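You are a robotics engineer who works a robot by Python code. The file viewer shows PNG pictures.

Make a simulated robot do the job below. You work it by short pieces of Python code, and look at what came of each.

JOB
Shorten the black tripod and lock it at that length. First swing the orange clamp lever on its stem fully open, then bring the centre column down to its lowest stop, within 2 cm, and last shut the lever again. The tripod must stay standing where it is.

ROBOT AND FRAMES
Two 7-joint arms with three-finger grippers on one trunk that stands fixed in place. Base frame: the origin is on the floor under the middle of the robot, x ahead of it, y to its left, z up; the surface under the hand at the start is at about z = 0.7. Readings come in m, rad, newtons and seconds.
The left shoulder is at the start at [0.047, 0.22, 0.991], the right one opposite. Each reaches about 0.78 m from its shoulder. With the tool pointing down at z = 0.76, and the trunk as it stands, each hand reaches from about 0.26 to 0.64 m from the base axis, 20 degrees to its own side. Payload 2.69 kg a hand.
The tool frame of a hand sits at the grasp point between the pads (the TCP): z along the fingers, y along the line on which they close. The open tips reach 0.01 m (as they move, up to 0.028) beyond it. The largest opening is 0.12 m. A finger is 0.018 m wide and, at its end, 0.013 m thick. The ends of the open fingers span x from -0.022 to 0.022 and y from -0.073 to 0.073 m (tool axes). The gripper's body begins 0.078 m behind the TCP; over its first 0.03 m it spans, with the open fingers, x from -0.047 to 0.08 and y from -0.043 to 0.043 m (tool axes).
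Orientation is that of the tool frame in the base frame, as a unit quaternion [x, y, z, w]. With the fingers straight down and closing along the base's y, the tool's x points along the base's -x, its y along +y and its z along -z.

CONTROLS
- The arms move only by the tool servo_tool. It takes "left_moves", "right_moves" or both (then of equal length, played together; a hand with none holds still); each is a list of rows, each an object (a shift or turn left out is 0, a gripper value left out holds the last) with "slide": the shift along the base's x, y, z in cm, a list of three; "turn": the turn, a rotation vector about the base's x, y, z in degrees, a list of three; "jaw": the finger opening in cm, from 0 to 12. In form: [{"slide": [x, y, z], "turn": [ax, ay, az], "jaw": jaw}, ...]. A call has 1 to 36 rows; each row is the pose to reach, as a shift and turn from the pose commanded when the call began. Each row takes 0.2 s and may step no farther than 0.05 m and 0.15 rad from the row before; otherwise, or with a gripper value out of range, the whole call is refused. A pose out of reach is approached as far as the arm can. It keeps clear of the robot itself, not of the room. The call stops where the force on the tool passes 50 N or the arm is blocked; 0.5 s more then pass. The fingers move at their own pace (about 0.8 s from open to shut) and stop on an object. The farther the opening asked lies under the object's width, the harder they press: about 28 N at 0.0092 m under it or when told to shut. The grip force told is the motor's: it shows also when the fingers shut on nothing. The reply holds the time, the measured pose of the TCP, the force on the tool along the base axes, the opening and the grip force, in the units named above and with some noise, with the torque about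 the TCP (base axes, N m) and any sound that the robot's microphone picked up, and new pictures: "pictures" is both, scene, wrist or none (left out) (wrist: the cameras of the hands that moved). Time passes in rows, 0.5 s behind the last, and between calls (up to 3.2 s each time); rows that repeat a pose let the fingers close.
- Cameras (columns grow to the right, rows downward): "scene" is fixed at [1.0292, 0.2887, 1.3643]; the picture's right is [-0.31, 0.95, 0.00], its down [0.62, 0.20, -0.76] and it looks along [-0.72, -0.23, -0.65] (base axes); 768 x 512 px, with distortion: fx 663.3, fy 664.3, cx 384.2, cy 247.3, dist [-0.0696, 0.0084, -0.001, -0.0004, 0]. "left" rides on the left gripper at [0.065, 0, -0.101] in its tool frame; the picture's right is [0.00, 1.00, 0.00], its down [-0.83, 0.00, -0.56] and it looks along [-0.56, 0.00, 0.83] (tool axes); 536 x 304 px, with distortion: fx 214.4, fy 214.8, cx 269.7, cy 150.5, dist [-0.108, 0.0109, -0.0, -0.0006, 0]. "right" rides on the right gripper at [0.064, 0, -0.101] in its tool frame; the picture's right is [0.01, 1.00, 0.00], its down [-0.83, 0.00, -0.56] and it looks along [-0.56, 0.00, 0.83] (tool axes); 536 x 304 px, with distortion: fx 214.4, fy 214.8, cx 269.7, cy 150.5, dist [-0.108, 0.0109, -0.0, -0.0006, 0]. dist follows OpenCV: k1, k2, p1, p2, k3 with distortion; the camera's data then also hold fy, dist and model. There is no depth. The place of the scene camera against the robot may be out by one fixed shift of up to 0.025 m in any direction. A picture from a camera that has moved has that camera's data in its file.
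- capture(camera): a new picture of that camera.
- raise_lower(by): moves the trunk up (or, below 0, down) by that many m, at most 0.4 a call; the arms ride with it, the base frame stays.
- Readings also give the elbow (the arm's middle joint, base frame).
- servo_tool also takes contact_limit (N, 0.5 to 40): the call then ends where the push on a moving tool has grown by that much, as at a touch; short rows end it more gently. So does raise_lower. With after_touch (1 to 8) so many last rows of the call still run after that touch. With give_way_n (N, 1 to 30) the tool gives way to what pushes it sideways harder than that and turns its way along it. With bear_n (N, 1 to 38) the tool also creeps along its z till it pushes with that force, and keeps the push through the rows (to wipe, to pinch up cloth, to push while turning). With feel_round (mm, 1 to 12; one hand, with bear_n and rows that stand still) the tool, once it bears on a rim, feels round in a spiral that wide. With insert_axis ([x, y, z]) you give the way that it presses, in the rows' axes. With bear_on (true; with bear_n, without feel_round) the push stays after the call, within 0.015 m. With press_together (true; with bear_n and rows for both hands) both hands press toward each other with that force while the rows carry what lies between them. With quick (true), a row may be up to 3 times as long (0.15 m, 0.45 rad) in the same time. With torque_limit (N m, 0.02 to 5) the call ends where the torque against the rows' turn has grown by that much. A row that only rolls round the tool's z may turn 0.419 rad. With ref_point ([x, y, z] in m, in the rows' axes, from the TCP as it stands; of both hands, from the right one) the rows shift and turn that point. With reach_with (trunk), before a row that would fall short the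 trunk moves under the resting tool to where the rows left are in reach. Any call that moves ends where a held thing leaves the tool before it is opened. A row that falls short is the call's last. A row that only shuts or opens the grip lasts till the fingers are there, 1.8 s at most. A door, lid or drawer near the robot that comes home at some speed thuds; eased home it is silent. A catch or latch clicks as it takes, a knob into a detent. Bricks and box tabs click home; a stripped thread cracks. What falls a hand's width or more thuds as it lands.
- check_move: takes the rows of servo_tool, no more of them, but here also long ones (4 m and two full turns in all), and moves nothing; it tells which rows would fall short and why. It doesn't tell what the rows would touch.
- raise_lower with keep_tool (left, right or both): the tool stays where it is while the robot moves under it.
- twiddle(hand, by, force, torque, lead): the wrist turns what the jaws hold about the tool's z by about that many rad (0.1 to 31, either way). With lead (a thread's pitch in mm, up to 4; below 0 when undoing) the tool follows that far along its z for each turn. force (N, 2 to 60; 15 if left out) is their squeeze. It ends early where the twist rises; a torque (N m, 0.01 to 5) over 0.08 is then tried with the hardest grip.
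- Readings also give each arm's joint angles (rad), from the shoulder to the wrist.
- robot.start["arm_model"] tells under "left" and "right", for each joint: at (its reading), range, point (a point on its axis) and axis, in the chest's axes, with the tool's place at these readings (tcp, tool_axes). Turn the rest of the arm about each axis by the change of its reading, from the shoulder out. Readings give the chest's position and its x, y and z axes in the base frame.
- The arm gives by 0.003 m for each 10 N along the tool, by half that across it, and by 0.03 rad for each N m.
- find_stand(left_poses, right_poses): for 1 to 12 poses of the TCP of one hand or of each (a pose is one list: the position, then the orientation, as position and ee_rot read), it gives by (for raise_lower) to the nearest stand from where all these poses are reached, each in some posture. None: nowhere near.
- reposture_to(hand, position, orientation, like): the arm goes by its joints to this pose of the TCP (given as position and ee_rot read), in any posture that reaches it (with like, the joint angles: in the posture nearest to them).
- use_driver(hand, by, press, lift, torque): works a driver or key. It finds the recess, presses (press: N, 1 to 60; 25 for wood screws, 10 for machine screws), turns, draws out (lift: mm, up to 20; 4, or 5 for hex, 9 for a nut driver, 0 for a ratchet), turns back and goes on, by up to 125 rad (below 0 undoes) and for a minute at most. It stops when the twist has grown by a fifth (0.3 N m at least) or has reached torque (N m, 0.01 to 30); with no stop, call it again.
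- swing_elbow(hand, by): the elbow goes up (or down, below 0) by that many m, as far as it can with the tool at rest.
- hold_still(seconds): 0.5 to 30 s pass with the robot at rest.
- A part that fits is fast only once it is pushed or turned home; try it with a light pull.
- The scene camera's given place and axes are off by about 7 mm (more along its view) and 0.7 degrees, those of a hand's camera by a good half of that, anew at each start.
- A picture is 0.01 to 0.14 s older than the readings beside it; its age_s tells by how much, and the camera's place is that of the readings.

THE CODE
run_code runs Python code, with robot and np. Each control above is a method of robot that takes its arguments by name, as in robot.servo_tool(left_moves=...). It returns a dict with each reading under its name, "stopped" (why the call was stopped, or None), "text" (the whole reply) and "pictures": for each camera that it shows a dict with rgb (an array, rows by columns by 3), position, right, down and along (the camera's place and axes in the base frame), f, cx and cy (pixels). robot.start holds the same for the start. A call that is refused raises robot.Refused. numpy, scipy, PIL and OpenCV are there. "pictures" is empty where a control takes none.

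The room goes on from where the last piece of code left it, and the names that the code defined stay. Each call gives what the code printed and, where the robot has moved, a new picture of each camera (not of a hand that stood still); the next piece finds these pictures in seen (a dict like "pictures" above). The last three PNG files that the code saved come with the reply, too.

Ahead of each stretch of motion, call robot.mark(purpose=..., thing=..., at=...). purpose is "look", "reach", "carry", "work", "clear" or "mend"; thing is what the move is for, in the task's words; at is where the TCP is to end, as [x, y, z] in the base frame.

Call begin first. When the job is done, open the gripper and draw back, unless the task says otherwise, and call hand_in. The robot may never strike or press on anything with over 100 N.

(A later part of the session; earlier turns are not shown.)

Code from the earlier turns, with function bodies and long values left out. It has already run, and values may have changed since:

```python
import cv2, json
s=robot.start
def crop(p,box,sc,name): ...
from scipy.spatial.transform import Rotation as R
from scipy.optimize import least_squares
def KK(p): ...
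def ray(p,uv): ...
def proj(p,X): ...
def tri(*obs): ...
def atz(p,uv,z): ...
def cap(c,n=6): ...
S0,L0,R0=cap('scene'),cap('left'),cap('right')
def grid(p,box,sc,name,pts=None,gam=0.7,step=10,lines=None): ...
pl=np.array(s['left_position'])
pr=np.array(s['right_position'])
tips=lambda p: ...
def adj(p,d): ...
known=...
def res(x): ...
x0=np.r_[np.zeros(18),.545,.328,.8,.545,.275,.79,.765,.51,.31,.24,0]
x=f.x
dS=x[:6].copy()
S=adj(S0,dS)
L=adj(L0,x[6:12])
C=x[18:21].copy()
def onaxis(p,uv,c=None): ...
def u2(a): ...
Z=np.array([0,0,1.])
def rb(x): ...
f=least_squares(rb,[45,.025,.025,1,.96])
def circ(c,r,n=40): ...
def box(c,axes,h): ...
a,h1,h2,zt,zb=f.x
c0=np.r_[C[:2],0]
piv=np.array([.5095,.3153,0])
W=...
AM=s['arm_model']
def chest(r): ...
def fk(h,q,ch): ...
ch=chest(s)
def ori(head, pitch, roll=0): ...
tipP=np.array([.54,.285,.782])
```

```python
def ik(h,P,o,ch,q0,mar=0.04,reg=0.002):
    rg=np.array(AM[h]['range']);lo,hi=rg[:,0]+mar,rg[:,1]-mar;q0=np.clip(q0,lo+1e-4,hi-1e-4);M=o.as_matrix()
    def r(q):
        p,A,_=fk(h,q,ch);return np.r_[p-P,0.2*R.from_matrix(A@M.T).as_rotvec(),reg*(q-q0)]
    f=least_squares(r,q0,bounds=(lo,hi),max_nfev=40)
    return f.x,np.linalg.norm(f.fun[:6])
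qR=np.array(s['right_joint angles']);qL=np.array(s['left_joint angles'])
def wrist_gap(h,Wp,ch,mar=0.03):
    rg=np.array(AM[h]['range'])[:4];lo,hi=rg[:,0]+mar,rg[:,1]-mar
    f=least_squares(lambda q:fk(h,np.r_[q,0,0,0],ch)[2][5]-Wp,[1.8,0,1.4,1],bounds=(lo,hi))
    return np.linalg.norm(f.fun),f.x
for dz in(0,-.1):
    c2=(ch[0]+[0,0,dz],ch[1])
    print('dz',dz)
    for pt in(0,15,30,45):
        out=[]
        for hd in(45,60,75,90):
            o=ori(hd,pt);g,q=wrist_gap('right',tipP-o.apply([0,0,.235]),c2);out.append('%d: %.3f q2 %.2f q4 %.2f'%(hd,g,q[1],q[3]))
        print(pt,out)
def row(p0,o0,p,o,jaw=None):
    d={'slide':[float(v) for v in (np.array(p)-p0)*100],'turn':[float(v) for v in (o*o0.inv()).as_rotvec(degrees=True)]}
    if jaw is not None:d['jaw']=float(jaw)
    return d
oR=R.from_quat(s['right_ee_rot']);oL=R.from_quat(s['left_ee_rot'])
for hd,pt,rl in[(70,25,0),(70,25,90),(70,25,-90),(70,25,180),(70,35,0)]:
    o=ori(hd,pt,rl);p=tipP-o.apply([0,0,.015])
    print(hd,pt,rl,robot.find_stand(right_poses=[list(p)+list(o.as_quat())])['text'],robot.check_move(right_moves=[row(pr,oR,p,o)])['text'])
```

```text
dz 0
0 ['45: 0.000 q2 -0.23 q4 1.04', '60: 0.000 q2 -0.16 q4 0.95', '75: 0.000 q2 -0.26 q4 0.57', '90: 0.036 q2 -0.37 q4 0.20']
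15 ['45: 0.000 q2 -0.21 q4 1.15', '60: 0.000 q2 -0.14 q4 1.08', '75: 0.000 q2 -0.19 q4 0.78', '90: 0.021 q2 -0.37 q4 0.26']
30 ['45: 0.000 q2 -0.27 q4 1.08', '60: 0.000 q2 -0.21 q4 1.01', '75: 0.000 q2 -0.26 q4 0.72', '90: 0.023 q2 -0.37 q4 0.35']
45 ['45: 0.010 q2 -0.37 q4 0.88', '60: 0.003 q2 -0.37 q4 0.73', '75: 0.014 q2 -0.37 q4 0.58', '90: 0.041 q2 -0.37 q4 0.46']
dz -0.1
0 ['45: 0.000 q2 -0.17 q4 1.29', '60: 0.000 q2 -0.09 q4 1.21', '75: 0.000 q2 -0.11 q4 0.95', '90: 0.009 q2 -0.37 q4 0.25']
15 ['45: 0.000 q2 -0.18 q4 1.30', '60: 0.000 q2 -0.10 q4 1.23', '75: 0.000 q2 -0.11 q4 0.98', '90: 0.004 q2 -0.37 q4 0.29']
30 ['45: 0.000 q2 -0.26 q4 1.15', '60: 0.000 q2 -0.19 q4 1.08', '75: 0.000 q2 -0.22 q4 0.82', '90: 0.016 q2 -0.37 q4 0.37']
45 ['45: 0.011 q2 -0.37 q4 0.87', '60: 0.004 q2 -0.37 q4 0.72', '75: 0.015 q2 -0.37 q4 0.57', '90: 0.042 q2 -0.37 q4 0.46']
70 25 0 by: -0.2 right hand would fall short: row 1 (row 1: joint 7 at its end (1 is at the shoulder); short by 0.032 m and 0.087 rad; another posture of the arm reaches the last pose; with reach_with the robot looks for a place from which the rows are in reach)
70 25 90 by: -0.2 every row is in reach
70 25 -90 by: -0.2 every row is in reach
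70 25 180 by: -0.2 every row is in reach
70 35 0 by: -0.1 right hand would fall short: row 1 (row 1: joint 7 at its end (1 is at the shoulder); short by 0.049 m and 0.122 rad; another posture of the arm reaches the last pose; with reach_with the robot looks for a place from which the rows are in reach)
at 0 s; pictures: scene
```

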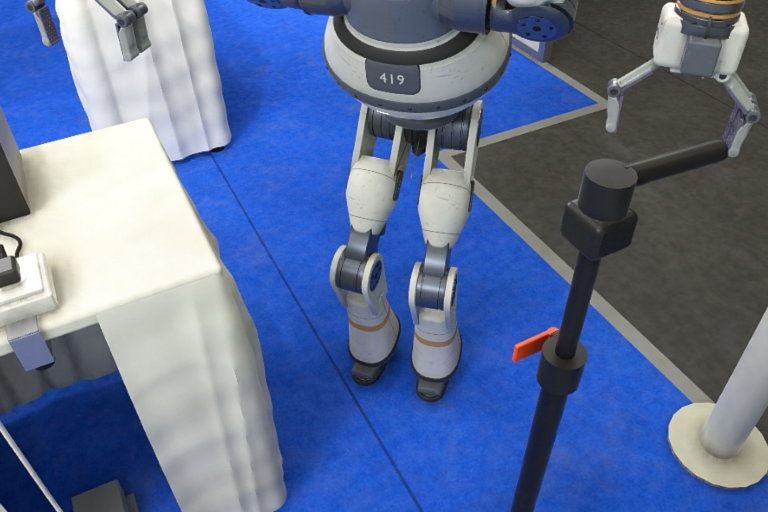

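```python
from scipy.spatial.transform import Slerp
print('table',tri((S,(220,268)),(R0,(345,80))),tri((S,(148,119)),(R0,(275,0))))
print('plug',tri((S,(8,265)),(R0,(224,155))),'box corner',atz(R0,(160,73),.72))
cmd={'left':[pl.copy(),oL],'right':[pr.copy(),oR]}
def ease(n):
    t=(np.arange(n)+.5)/n;v=np.minimum(1,np.minimum(t,1-t)/.25);v=np.sin(v*np.pi/2);return np.cumsum(v)/v.sum()
def bez(P,t):
    P=[np.array(p,float) for p in P]
    while len(P)>1:P=[(1-t)*a+t*b for a,b in zip(P,P[1:])]
    return P[0]
def path(h,ctrl,o1,n,j0=None,j1=None):
    p0,o0=cmd[h];sl=Slerp([0,1],R.concatenate([o0,o1]))
    return [(bez([p0]+ctrl,t),sl(min(t,1)),None if j1 is None else j0+(j1-j0)*min(t,1)) for t in ease(n)]
def rows(h,pp): return [row(cmd[h][0],cmd[h][1],*q) for q in pp]
oLg=ori(-46,72);pLg=np.r_[C[:2],1.0];pLpre=pLg+u2(134)*.04+Z*.035
oRg=ori(72,15,180);tip0=piv+u2(-47)*.05+Z*.782
pRpre=tip0+u2(162)*.012-oRg.apply([0,0,.065])
N=26
PL=path('left',[[.36,.46,1.06],[.45,.43,1.08],pLpre],oLg,N,12,10)
PR=path('right',[[.40,-.08,.99],pRpre-oRg.apply([0,0,.1])+Z*.02,pRpre],oRg,N,12,4)
for h,P,q in(('left',PL,qL),('right',PR,qR)):
    for i,(p,o,j) in enumerate(P):
        q,e=ik(h,p,o,ch,q);pts=fk(h,q,ch)[2]
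        if i%3==1:print(h,i,p.round(3),q.round(2),round(e,4),'el',pts[3].round(2),'wr',pts[5].round(2))
print(robot.check_move(left_moves=rows('left',PL),right_moves=rows('right',PR))['text'])
print(robot.check_move(left_moves=rows('left',PL+[(pLg,oLg,10),(pLg-Z*.16,oLg,10)]))['text'])
```

```text
table (array([ 0.4337, -0.1586,  0.6962]), [0.002, 0.002]) (array([ 0.314 , -0.3056,  0.8552]), [0.0047, 0.0047])
plug (array([ 0.5699, -0.3973,  0.759 ]), [0.0007, 0.0007]) box corner [ 0.416  -0.5079  0.72  ]
left 1 [0.317 0.409 0.963] [ 2.93 -0.31 -1.23  1.87  0.73 -1.38 -1.32] 0.0 el [0.23 0.16 1.21] wr [0.32 0.41 1.18]
left 4 [0.333 0.422 0.991] [ 2.93 -0.25 -1.26  1.72  0.73 -1.47 -1.37] 0.0 el [0.23 0.17 1.22] wr [0.33 0.43 1.21]
left 7 [0.359 0.432 1.021] [ 2.93 -0.17 -1.27  1.53  0.74 -1.58 -1.41] 0.0 el [0.23 0.2  1.22] wr [0.34 0.44 1.24]
left 10 [0.387 0.433 1.042] [ 2.93 -0.11 -1.25  1.35  0.77 -1.65 -1.43] 0.0 el [0.23 0.22 1.22] wr [0.36 0.45 1.26]
left 13 [0.418 0.426 1.054] [ 2.91 -0.05 -1.2   1.2   0.8  -1.7  -1.44] 0.0 el [0.23 0.23 1.22] wr [0.39 0.45 1.27]
left 16 [0.449 0.412 1.058] [ 2.89 -0.01 -1.14  1.08  0.84 -1.72 -1.45] 0.0 el [0.24 0.24 1.21] wr [0.41 0.44 1.27]
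left 19 [0.479 0.392 1.052] [ 2.85  0.   -1.08  0.99  0.89 -1.72 -1.47] 0.0 el [0.25 0.25 1.2 ] wr [0.44 0.43 1.27]
left 22 [0.505 0.369 1.041] [ 2.81 -0.   -1.02  0.95  0.93 -1.69 -1.5 ] 0.0 el [0.26 0.24 1.19] wr [0.46 0.42 1.25]
left 25 [0.514 0.359 1.035] [ 2.8  -0.01 -1.    0.95  0.95 -1.68 -1.52] 0.0 el [0.26 0.24 1.19] wr [0.47 0.41 1.24]
right 1 [ 0.388 -0.292  1.007] [ 2.74  0.96  1.37  1.64  2.07  1.95 -2.37] 0.0 el [ 0.19 -0.44  1.12] wr [ 0.39 -0.3   1.23]
right 4 [ 0.395 -0.222  0.996] [ 2.68  0.84  1.37  1.61  2.23  1.81 -2.11] 0.0 el [ 0.22 -0.42  1.12] wr [ 0.42 -0.26  1.21]
right 7 [ 0.41  -0.132  0.971] [ 2.57  0.71  1.36  1.57  2.36  1.57 -1.83] 0.0 el [ 0.25 -0.39  1.12] wr [ 0.44 -0.21  1.17]
right 10 [ 0.429 -0.045  0.938] [ 2.44  0.6   1.36  1.55  2.43  1.28 -1.62] 0.0 el [ 0.28 -0.36  1.1 ] wr [ 0.47 -0.16  1.12]
right 13 [0.451 0.034 0.901] [ 2.3   0.48  1.34  1.52  2.47  0.97 -1.45] 0.0 el [ 0.31 -0.33  1.07] wr [ 0.48 -0.12  1.06]
right 16 [0.473 0.105 0.864] [ 2.15  0.36  1.33  1.47  2.5   0.65 -1.33] 0.0 el [ 0.33 -0.3   1.03] wr [ 0.48 -0.08  0.99]
right 19 [0.493 0.166 0.83 ] [ 1.99  0.23  1.33  1.39  2.54  0.35 -1.24] 0.0 el [ 0.34 -0.26  0.98] wr [ 0.47 -0.03  0.92]
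right 22 [0.508 0.208 0.806] [ 1.85  0.12  1.36  1.3   2.59  0.11 -1.19] 0.0 el [ 0.34 -0.23  0.94] wr [0.46 0.01 0.87]
right 25 [0.513 0.223 0.799] [ 1.79  0.08  1.38  1.27  2.6   0.03 -1.17] 0.0 el [ 0.33 -0.21  0.93] wr [0.45 0.02 0.86]
every row is in reach
every row is in reach
at 0 s; pictures: scene
```

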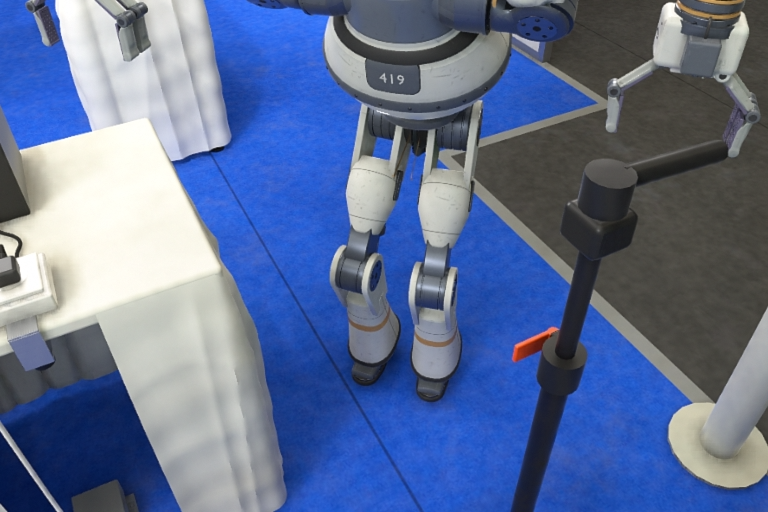

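```python
def go(Lp=None,Rp=None,**kw):
    global last
    a={}
    if Lp:a['left_moves']=rows('left',Lp)
    if Rp:a['right_moves']=rows('right',Rp)
    last=r=robot.servo_tool(**a,**kw)
    for h,P in(('left',Lp),('right',Rp)):
        if P: cmd[h]=[np.array(P[-1][0]),P[-1][1]] if r['stopped'] is None else [np.array(r[h+'_position']),R.from_quat(r[h+'_ee_rot'])]
    print(r['text']);return r
robot.mark(purpose='reach',thing='tripod head on the centre column (left hand) and orange clamp lever (right hand)',at=[float(v) for v in pLpre])
r=go(PL,PR)
```

```text
time_s: 5.8
left_position: [0.5139, 0.3585, 1.0374]
left_ee_rot: [0.388, 0.909, -0.061, 0.142]
left_contact_force: [0.5, -0.6, 0.0]
left_torque: [0.01, -0.06, -0.01]
left_width: 0.101
left_grip_force: 0.1
left_joint angles: [2.768, -0.017, -1.068, 0.916, 1.014, -1.724, -1.52]
left_elbow: [0.2683, 0.2367, 1.1837]
right_position: [0.5131, 0.222, 0.7981]
right_ee_rot: [0.642, 0.467, 0.491, -0.359]
right_contact_force: [0.4, -0.6, 0.2]
right_torque: [0.01, 0.0, 0.0]
right_width: 0.0411
right_grip_force: 0.0
right_joint angles: [1.785, 0.077, 1.398, 1.26, 2.47, 0.044, -1.054]
right_elbow: [0.3306, -0.2154, 0.9239]
left joints allow a turn about the tool's z of: [1.571, -4.538]
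right joints allow a turn about the tool's z of: [4.363, -2.618]
trunk travel left (down, up): [-0.36, 0.078]
chest position: [0.0287, 0.0002, 0.9978]
chest axes: [[0.91, 0.0, -0.4147], [0.0, 1.0, 0.0], [0.4147, 0.0, 0.91]]
at 6 s; pictures: scene, right, left
```

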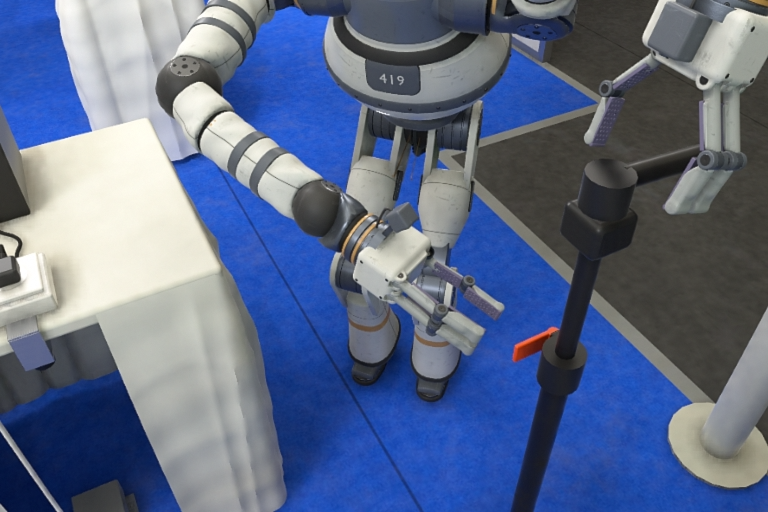

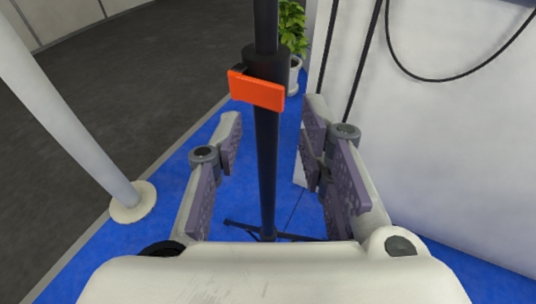

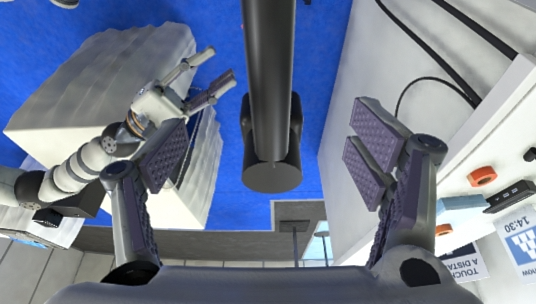

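```python
S1,L1,R1=cap('scene'),cap('left'),cap('right');r1=r
def fingers(r,h,ext):
    p=np.array(r[h+'_position']);A=R.from_quat(r[h+'_ee_rot']).as_matrix().T;w=r[h+'_width']/2+.0065;ls=[]
    for x,y in((0,-w),(.013,w),(-.013,w)): ls+=box(p+x*A[0]+y*A[1]+(ext-.02)*A[2],A,[.009,.0065,.02])
    return ls
F=fingers(r,'left',.018)+fingers(r,'right',.028)
grid(adj(S1,dS),(420,80,760,410),3,'a.png',gam=.6,lines=W+F,step=20)
grid(L1,(130,60,420,230),4,'b.png',gam=.6,lines=W+F,step=20)
grid(R1,(200,20,350,190),6,'c.png',gam=.6,lines=W+F)
```

```text
at 6 s; pictures: a.png, b.png, c.png
```

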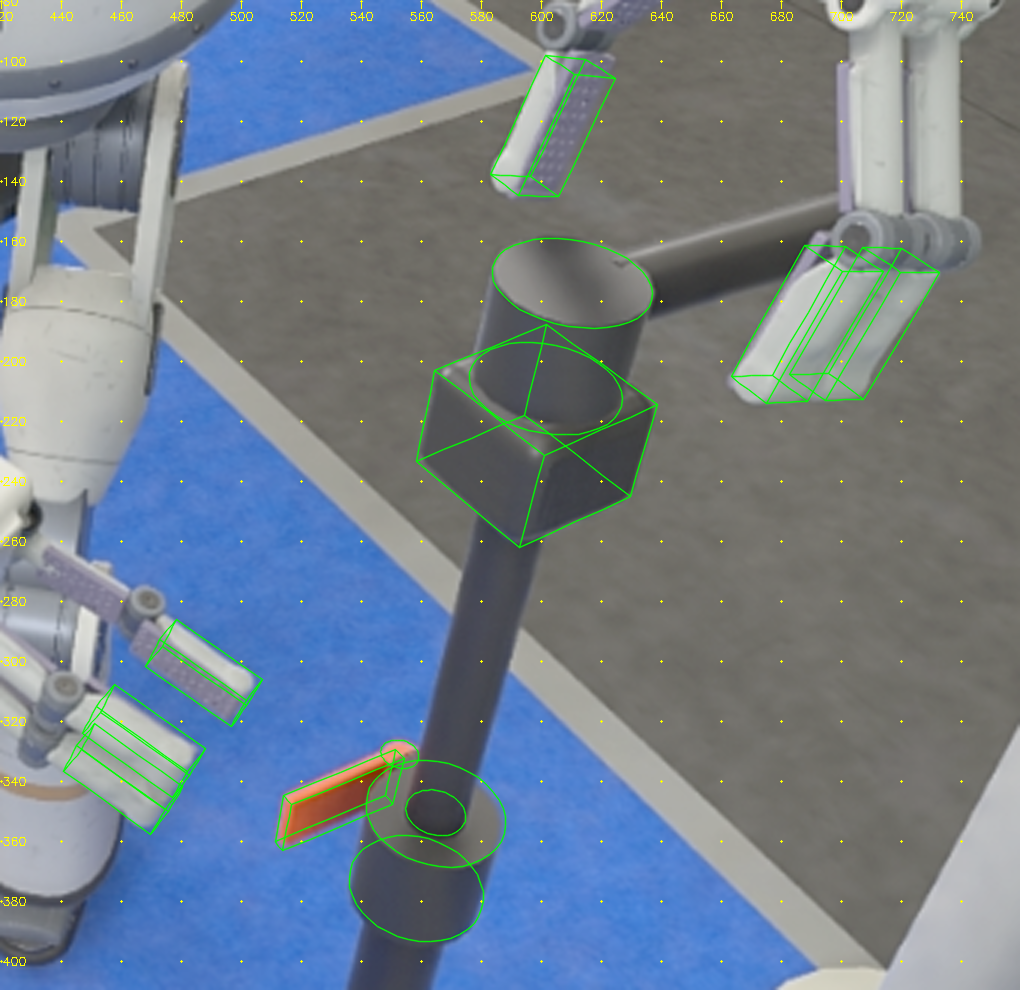

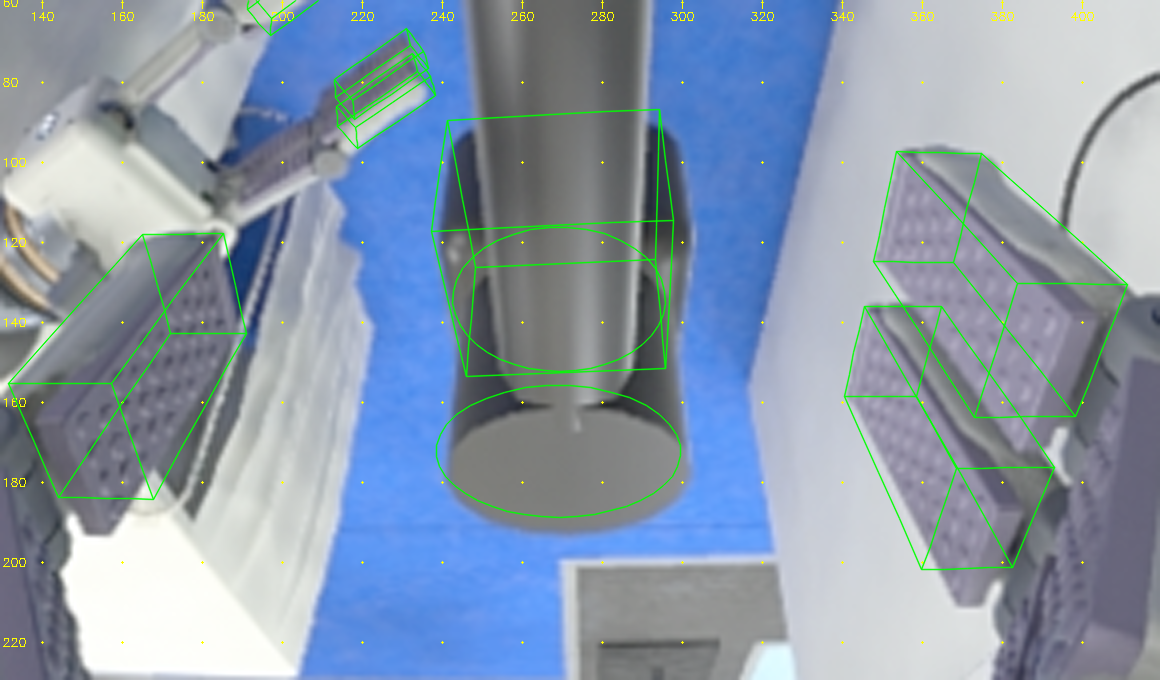

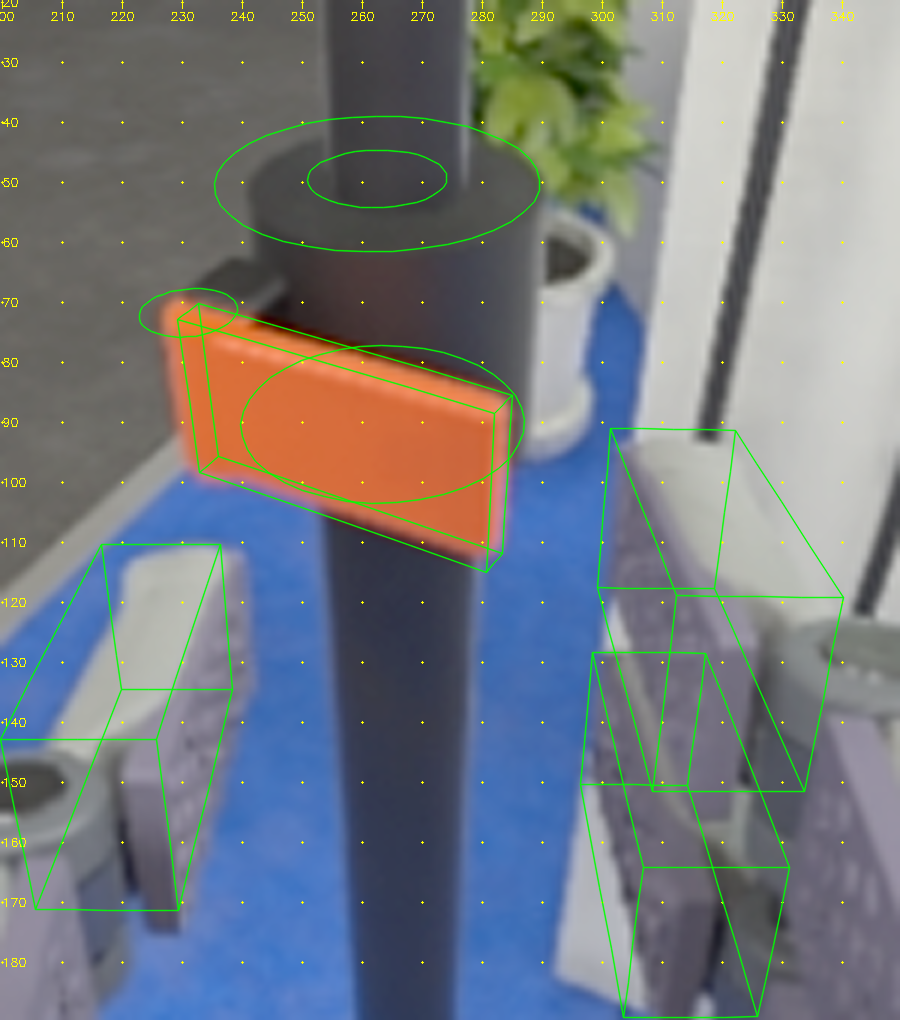

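```python
pLg=np.r_[C[:2],.999]+u2(43)*.0012+u2(-47)*.001
piv=np.array([.5097,.3158,0]);LL=.0485
def fork(th,hd,side=1,gap=0.,ov=.012,jaw=4.):
    T=piv+LL*u2(-47-th)
    return (T+side*(jaw/200+.0005-.0025-gap)*u2(hd+90)+(ov-.027)*u2(hd)+Z*.7865,ori(hd,15,180),jaw)
pf,of,_=fork(0,76,gap=.004,ov=.0125)
N=10
PL=path('left',[pLg],oLg,N,10,6);PR=path('right',[pf-of.apply([0,0,.025]),pf],of,N,4,4)
PL+=[(pLg,oLg,j) for j in(5.2,4.6,4.0,3.3,3.3,3.3)];PR+=[PR[-1]]*6
print(pf,robot.check_move(right_moves=rows('right',PR[:N]+[fork(t,76-.2*t) for t in range(0,131,10)]))['text'])
robot.mark(purpose='reach',thing='tripod head on the centre column (left hand) and orange clamp lever (right hand)',at=[float(v) for v in pLg])
r=go(PL,PR)
```

```text
[0.5257 0.2696 0.7865] right hand would fall short: row 23 (row 23: the arm would meet the robot's body; short by 0.006 m and 0.017 rad; another posture of the arm reaches the last pose; with reach_with the robot looks for a place from which the rows are in reach)
time_s: 10.4
left_position: [0.5451, 0.3317, 1.0002]
left_ee_rot: [0.386, 0.909, -0.06, 0.143]
left_contact_force: [1.7, 3.3, 0.4]
left_mean force: [1.97, 2.53, 0.68]
left_torque: [0.02, 0.04, 0.01]
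left_width: 0.0505
left_grip_force: 26.8
left_joint angles: [2.683, -0.08, -1.044, 0.939, 1.084, -1.639, -1.485]
left_elbow: [0.2859, 0.2218, 1.1633]
right_position: [0.526, 0.269, 0.7858]
right_ee_rot: [0.628, 0.487, 0.478, -0.375]
right_contact_force: [0.7, 1.3, -0.2]
right_mean force: [0.1, -0.03, -0.05]
right_torque: [0.01, 0.0, 0.0]
right_width: 0.0411
right_grip_force: 0.0
right_joint angles: [1.642, -0.152, 1.623, 0.853, 2.409, 0.319, -1.232]
right_elbow: [0.314, -0.1492, 0.8927]
left joints allow a turn about the tool's z of: [1.571, -4.538]
right joints allow a turn about the tool's z of: [4.538, -1.92]
trunk travel left (down, up): [-0.36, 0.078]
chest position: [0.0295, 0.0004, 0.9981]
chest axes: [[0.9107, -0.0001, -0.4132], [0.0, 1.0, -0.0003], [0.4132, 0.0002, 0.9107]]
at 10 s; pictures: scene, right, left
```

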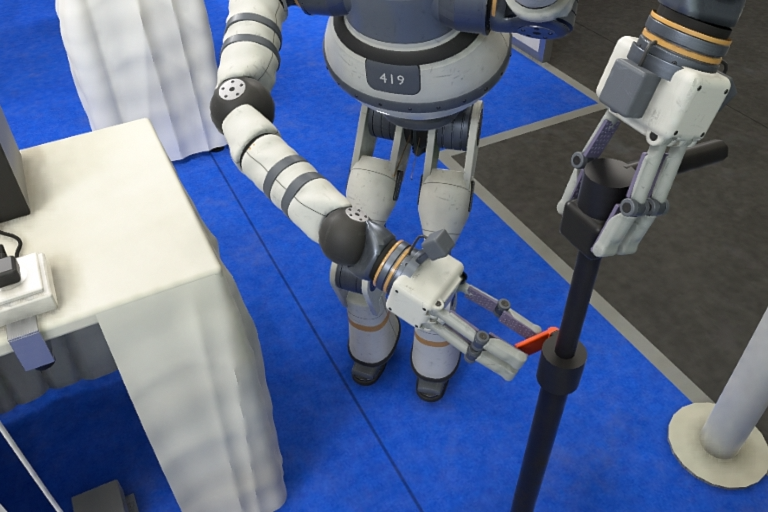

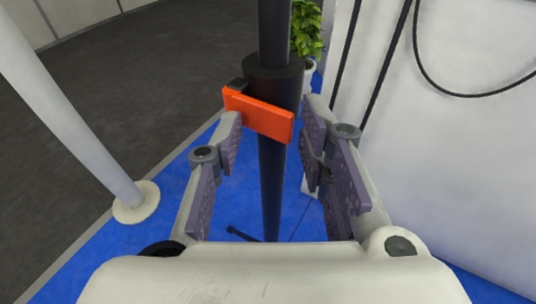

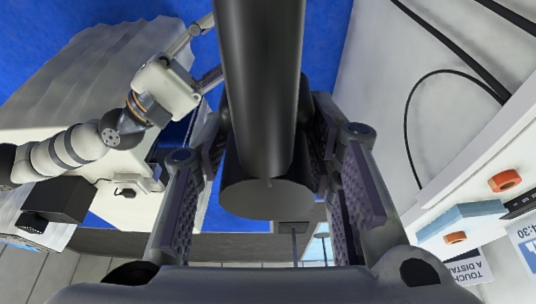

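```python
S2,R2=cap('scene'),cap('right');r2=r
def lev(th,pv=None): 
    pv=piv if pv is None else pv
    return box(pv+u2(-47-th)*LL/2+Z*.7825,[u2(-47-th),u2(43-th),Z],[LL/2,.0025,.013])
def shift(A,B,b):
    f=lambda p:p['rgb'][b[1]:b[3],b[0]:b[2],2].astype(np.float32)
    w=np.eye(2,3,dtype=np.float32);return cv2.findTransformECC(f(A),f(B),w,cv2.MOTION_TRANSLATION)[1][:,2]
print('collar shift px',shift(S0,S2,(545,345,600,420)))
grid(adj(S2,dS),(450,280,610,410),6,'a.png',gam=.6,lines=lev(0)+fingers(r,'right',.028))
grid(R2,(200,40,350,190),6,'c.png',gam=.6,lines=lev(0))
print(robot.check_move(right_moves=rows('right',[fork(t,76-.12*t) for t in range(0,151,10)]))['text'])
```

```text
collar shift px [-0.2056 -0.4479]
every row is in reach
at 10 s; pictures: scene, a.png, c.png
```

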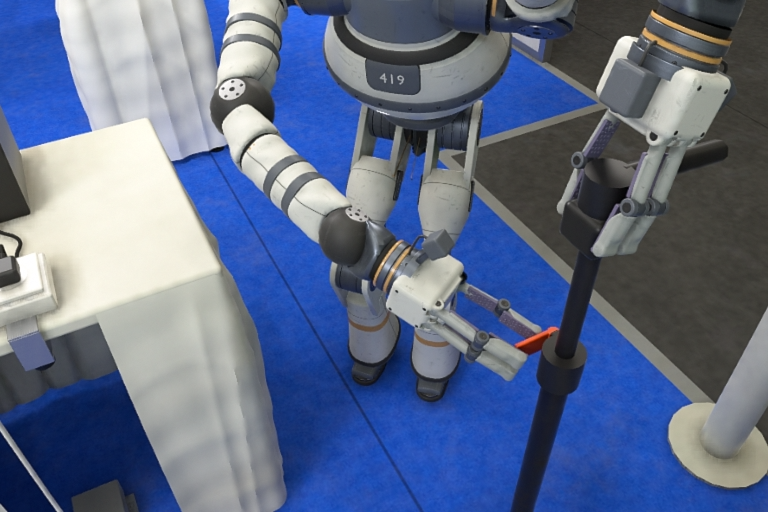

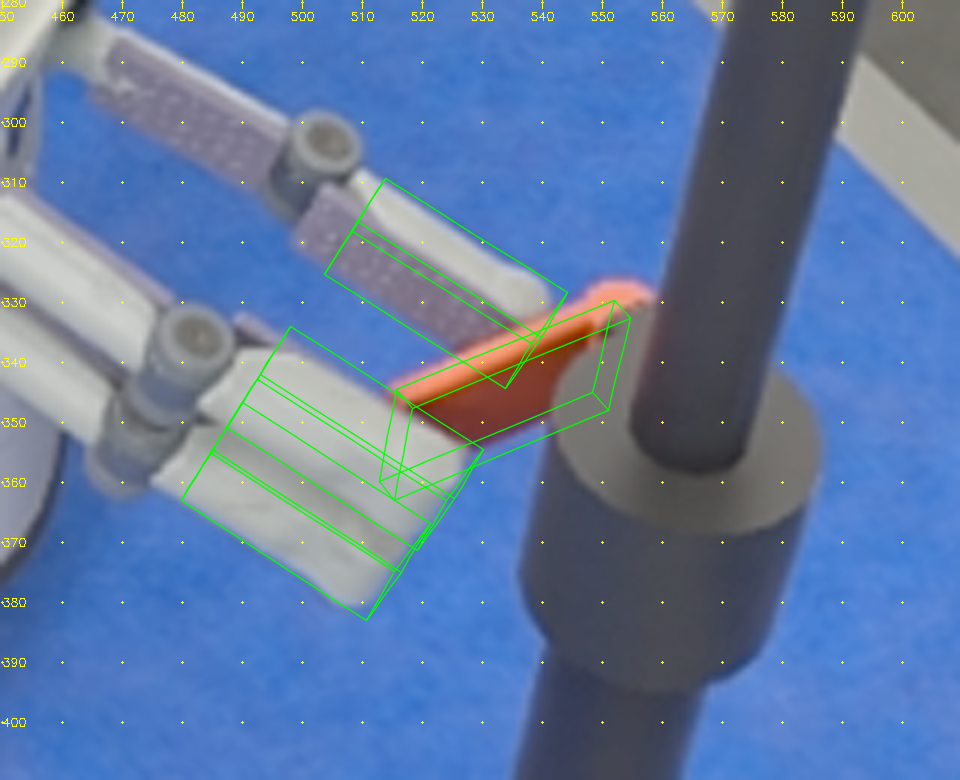

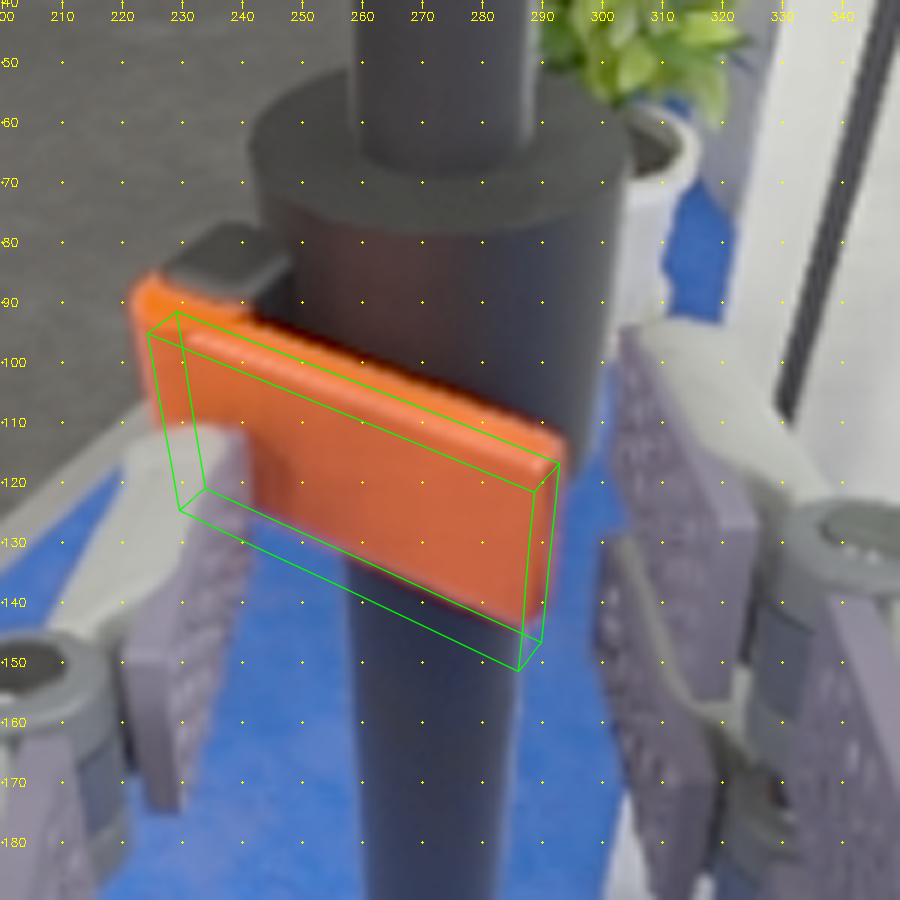

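```python
HD=lambda t:76-.12*t
PR=[fork(0,76,gap=0,ov=.0145)]+[fork(t,HD(t),ov=min(.018,.0145+t*.0003)) for t in(5,10,16,23,30,38,46,54,62,68)]
robot.mark(purpose='work',thing='orange clamp lever',at=[float(v) for v in PR[-1][0]])
r=go(None,PR,contact_limit=14)
```

```text
time_s: 13.4
left_position: [0.5443, 0.3314, 0.9991]
left_ee_rot: [0.386, 0.91, -0.059, 0.142]
left_contact_force: [-0.2, 2.4, -0.7]
left_torque: [0.14, 0.07, -0.05]
left_width: 0.0505
left_grip_force: 26.8
left_joint angles: [2.679, -0.084, -1.044, 0.944, 1.084, -1.635, -1.489]
left_elbow: [0.2843, 0.2174, 1.1638]
right_position: [0.4706, 0.27, 0.7869]
right_ee_rot: [0.659, 0.444, 0.503, -0.339]
right_contact_force: [2.0, -1.9, -1.1]
right_torque: [0.01, -0.01, -0.03]
right_width: 0.0398
right_grip_force: 1.3
right_joint angles: [1.936, -0.108, 1.108, 1.337, 2.576, -0.311, -0.862]
right_elbow: [0.3335, -0.1637, 0.962]
right joints allow a turn about the tool's z of: [4.363, -1.396]
trunk travel left (down, up): [-0.36, 0.078]
chest position: [0.0298, -0.0013, 0.9993]
chest axes: [[0.9113, -0.0001, -0.4117], [0.0, 1.0, -0.0003], [0.4117, 0.0002, 0.9113]]
at 13 s; pictures: scene, right
```

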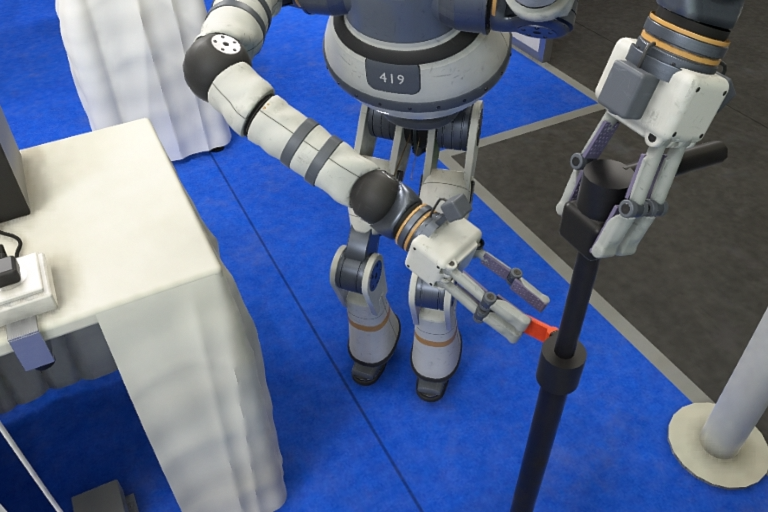

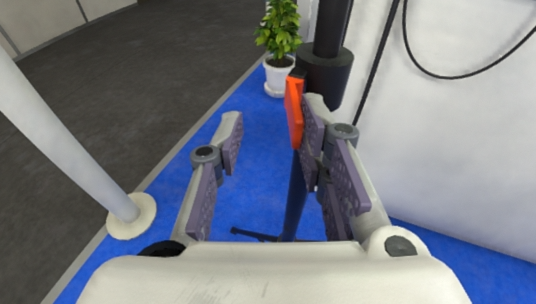

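```python
def edge(th,hd,side=1,rc=.035,gap=0.,jaw=4.):
    E=piv+rc*u2(-47-th)+side*(.0025+gap)*u2(43-th)
    return (E+side*jaw/200*u2(hd+90)-.026*u2(hd)+Z*.7865,ori(hd,15,180),jaw)
print(cmd['right'][0],edge(68,HD(68),rc=.0315)[0])
ths=[72,76,80]+list(np.arange(83,132,3))
PR=[edge(t,HD(t),rc=min(.035,.0315+(t-68)*.0002)) for t in ths]
robot.mark(purpose='work',thing='orange clamp lever',at=[float(v) for v in edge(105,HD(105))[0]])
r=go(None,PR,contact_limit=5)
p=np.array(r['right_position']);print('angle by hand',min(np.arange(60,140,.5),key=lambda t:np.linalg.norm(edge(t,HD(t))[0]-p)))
```

```text
[0.4691 0.2703 0.7865] [0.4703 0.2697 0.7865]
time_s: 14.9
left_position: [0.5455, 0.3314, 0.9987]
left_ee_rot: [0.386, 0.909, -0.06, 0.143]
left_contact_force: [1.4, 1.2, 0.5]
left_torque: [0.11, 0.09, 0.01]
left_width: 0.0505
left_grip_force: 27.0
left_joint angles: [2.677, -0.084, -1.042, 0.948, 1.084, -1.632, -1.491]
left_elbow: [0.2843, 0.2174, 1.1638]
right_position: [0.4665, 0.2708, 0.7874]
right_ee_rot: [0.665, 0.432, 0.51, -0.333]
right_contact_force: [-0.3, -0.6, 0.5]
right_torque: [-0.04, 0.04, -0.02]
right_width: 0.039
right_grip_force: 0.1
right_joint angles: [1.97, -0.131, 1.065, 1.374, 2.648, -0.387, -0.867]
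right_elbow: [0.3356, -0.159, 0.9721]
right joints allow a turn about the tool's z of: [4.189, -1.047]
trunk travel left (down, up): [-0.361, 0.077]
chest position: [0.0298, -0.0014, 0.9993]
chest axes: [[0.9113, -0.0001, -0.4117], [0.0, 1.0, -0.0002], [0.4117, 0.0002, 0.9113]]
stopped in row 5 (right hand): the force on the tool changed by as much as was asked; the commanded pose now lies on the row's line, as far along as the tool got
angle by hand 74.5
at 15 s; pictures: scene, right
```

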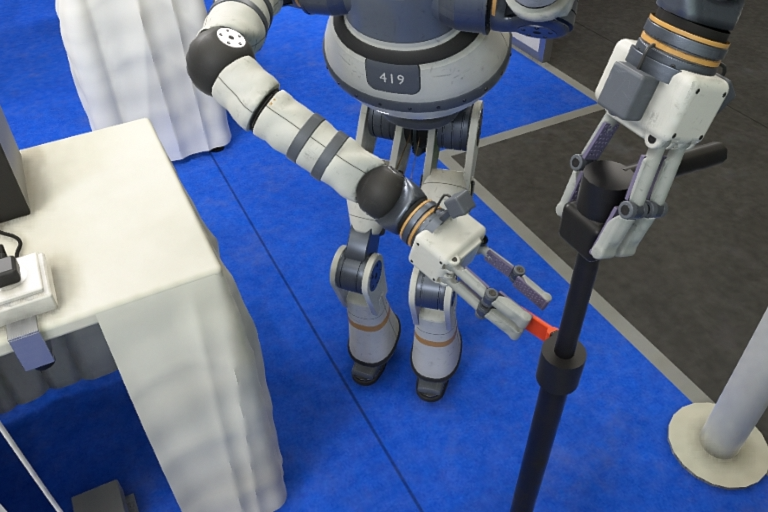

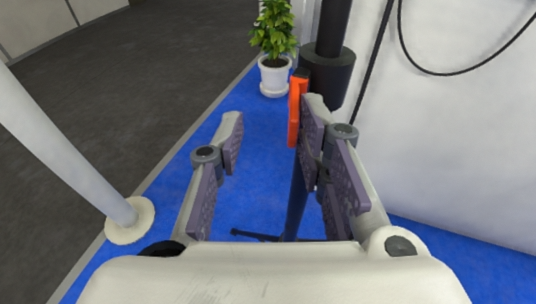

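```python
S3,R3=cap('scene'),cap('right');r3=r
print('collar shift px',shift(S0,S3,(545,350,600,420)))
grid(adj(S3,dS),(480,280,600,390),8,'a.png',gam=.6,lines=lev(75))
grid(R3,(250,30,370,170),7,'c.png',gam=.6,lines=lev(75))
```

```text
collar shift px [-0.7088 -0.3247]
at 15 s; pictures: a.png, c.png
```

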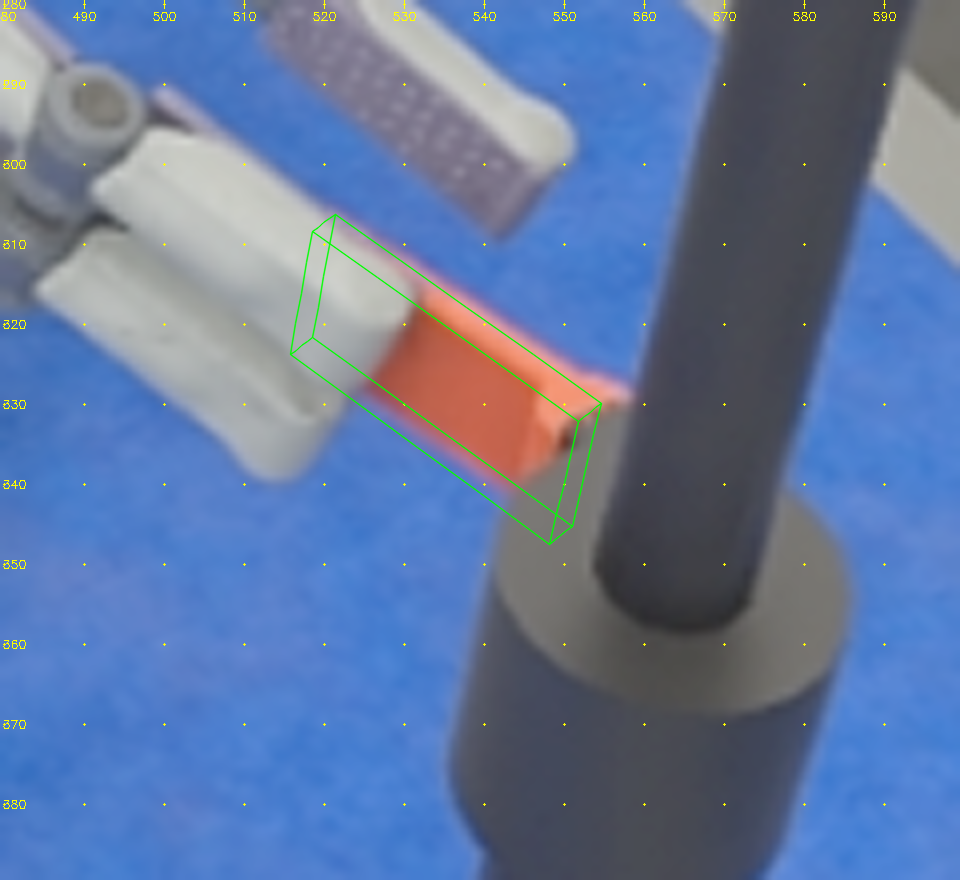

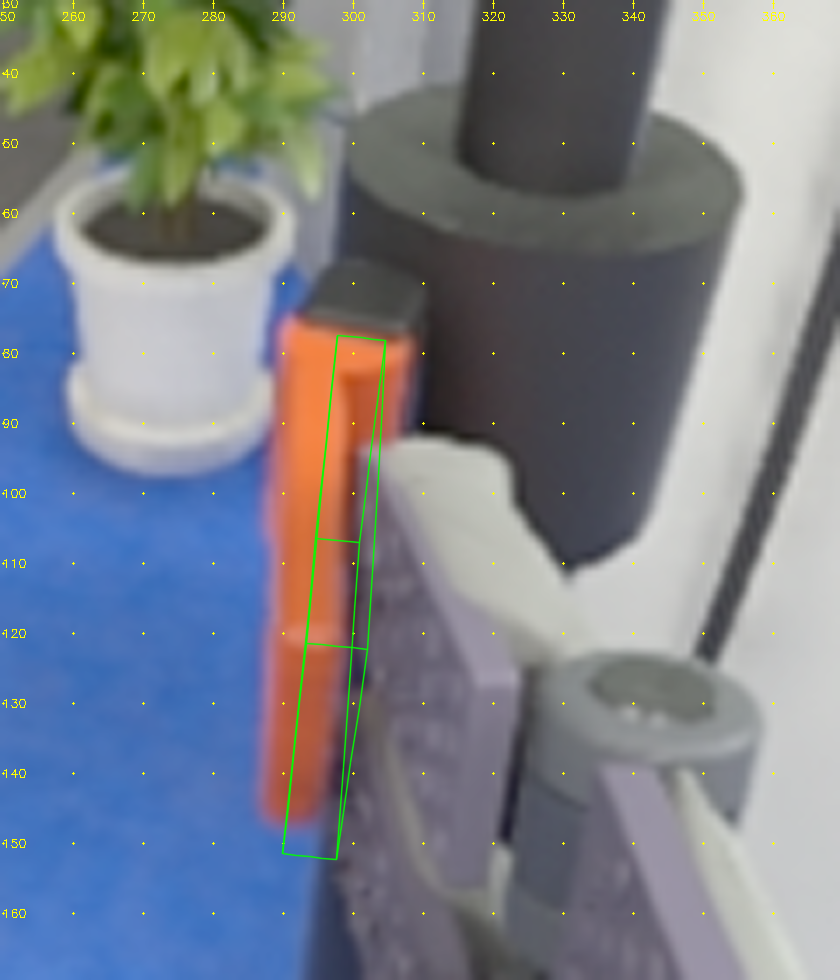

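```python
PR=[edge(t,HD(max(t,83)),rc=min(.036,.0335+(t-75)*.0002)) for t in np.arange(77,126,2.5)]
robot.mark(purpose='work',thing='orange clamp lever',at=[float(v) for v in edge(90,HD(90))[0]])
r=go(None,PR,contact_limit=10)
p=np.array(r['right_position']);print('angle by hand',min(np.arange(60,140,.5),key=lambda t:np.linalg.norm(edge(t,HD(t))[0]-p)))
S4,R4=cap('scene'),cap('right');r4=r
print('collar shift px',shift(S0,S4,(545,350,600,420)))
grid(adj(S4,dS),(480,280,600,390),8,'a.png',gam=.6,lines=lev(75))
grid(R4,(250,30,370,170),7,'c.png',gam=.6,lines=lev(75))
```

```text
time_s: 17.9
left_position: [0.5437, 0.3307, 0.9968]
left_ee_rot: [0.388, 0.909, -0.06, 0.141]
left_contact_force: [-3.1, -1.1, -1.3]
left_torque: [0.07, 0.01, 0.03]
left_width: 0.0501
left_grip_force: 26.5
left_joint angles: [2.677, -0.084, -1.04, 0.949, 1.08, -1.635, -1.497]
left_elbow: [0.2843, 0.2174, 1.1638]
right_position: [0.4527, 0.2763, 0.7854]
right_ee_rot: [0.674, 0.414, 0.522, -0.318]
right_contact_force: [2.7, -0.5, 0.3]
right_torque: [-0.04, 0.05, -0.05]
right_width: 0.0395
right_grip_force: 1.2
right_joint angles: [2.011, -0.183, 1.009, 1.433, 2.763, -0.534, -0.895]
right_elbow: [0.3279, -0.1406, 0.9782]
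right joints allow a turn about the tool's z of: [4.189, -0.698]
trunk travel left (down, up): [-0.361, 0.077]
chest position: [0.0295, -0.0016, 0.9993]
chest axes: [[0.9114, 0.0, -0.4115], [0.0, 1.0, 0.0], [0.4115, 0.0, 0.9114]]
stopped in row 13 (right hand): the force on the tool changed by as much as was asked; the commanded pose now lies on the row's line, as far along as the tool got
angle by hand 95.5
collar shift px [-0.7178 -1.6288]
at 18 s; pictures: scene, right, a.png, c.png
```

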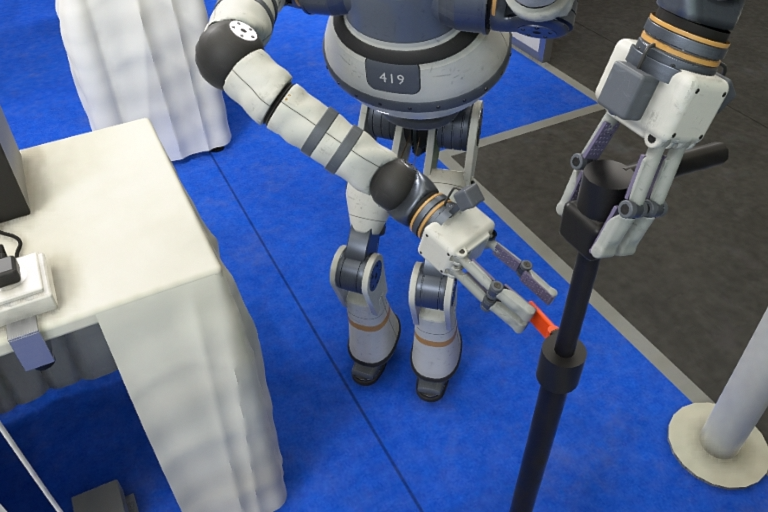

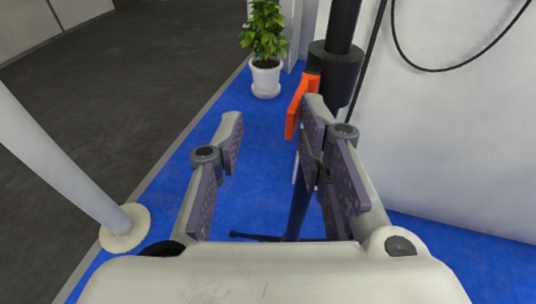

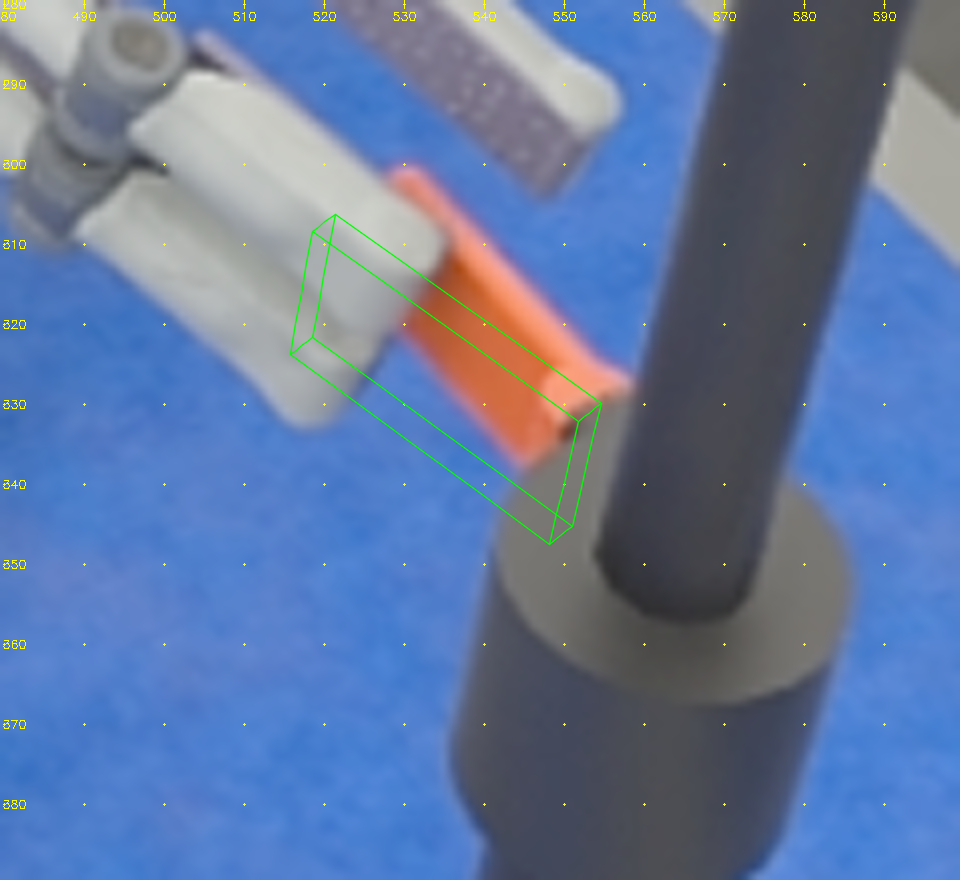

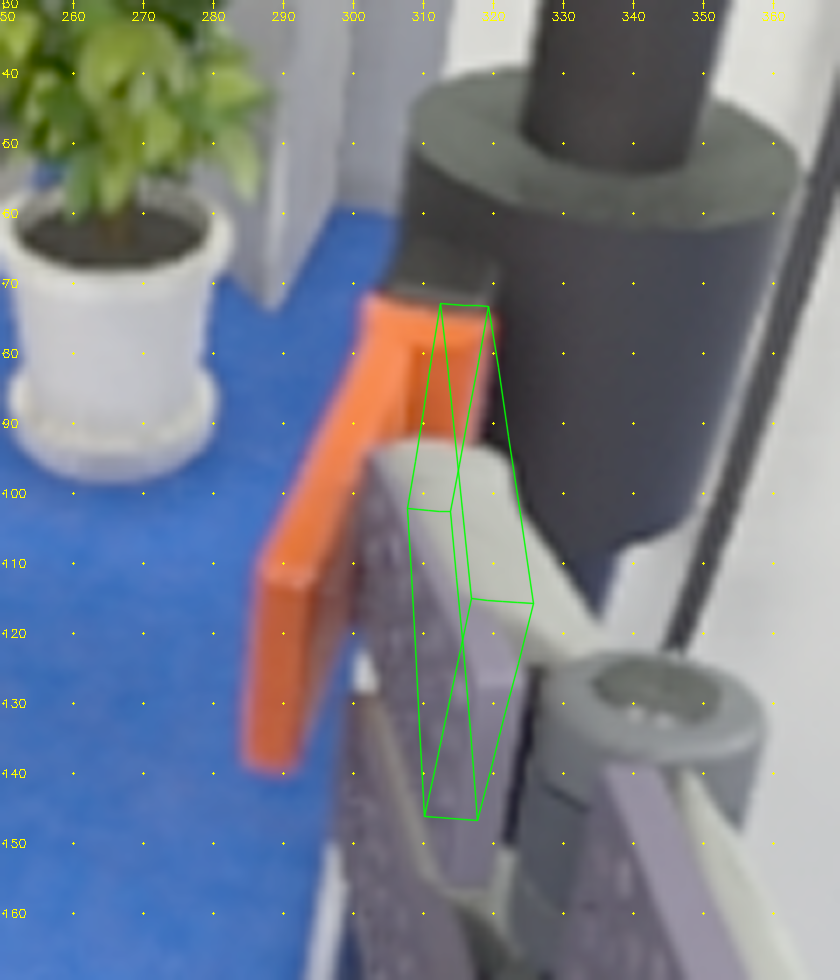

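```python
def ang(p,a,b,z=.797):
    A,B=atz(p,a,z),atz(p,b,z);return round(float(np.degrees(np.arctan2(*(B-A)[1::-1]))),1),A[:2],B[:2]
Sa=adj(S4,dS)
print('closed scene',ang(S,(546.5,329.2),(514.5,344.2)))
print('open scene',ang(Sa,(553.5,324),(532.5,301)))
print('closed wrist',ang(R2,(241,92.5),(293.5,113)))
print('open wrist',ang(R4,(302,77),(286.3,109.5)),ang(R4,(308,79),(294,111)))
print('mid wrist',ang(R3,(289.5,80),(289,120)))
grid(Sa,(515,290,570,345),16,'a.png',gam=.9)
grid(R4,(275,60,335,145),11,'c.png',gam=.9)
```

```text
closed scene (-44.0, array([0.5105, 0.3082]), array([0.5423, 0.2775]))
open scene (-136.7, array([0.5004, 0.3148]), array([0.4711, 0.2871]))
closed wrist (-47.0, array([0.519 , 0.3119]), array([0.5454, 0.2835]))
open wrist (-136.4, array([0.4957, 0.3131]), array([0.4677, 0.2864])) (-136.3, array([0.498 , 0.3091]), array([0.4709, 0.2833]))
mid wrist (-117.9, array([0.4992, 0.3141]), array([0.4793, 0.2765]))
at 18 s; pictures: a.png, c.png
```

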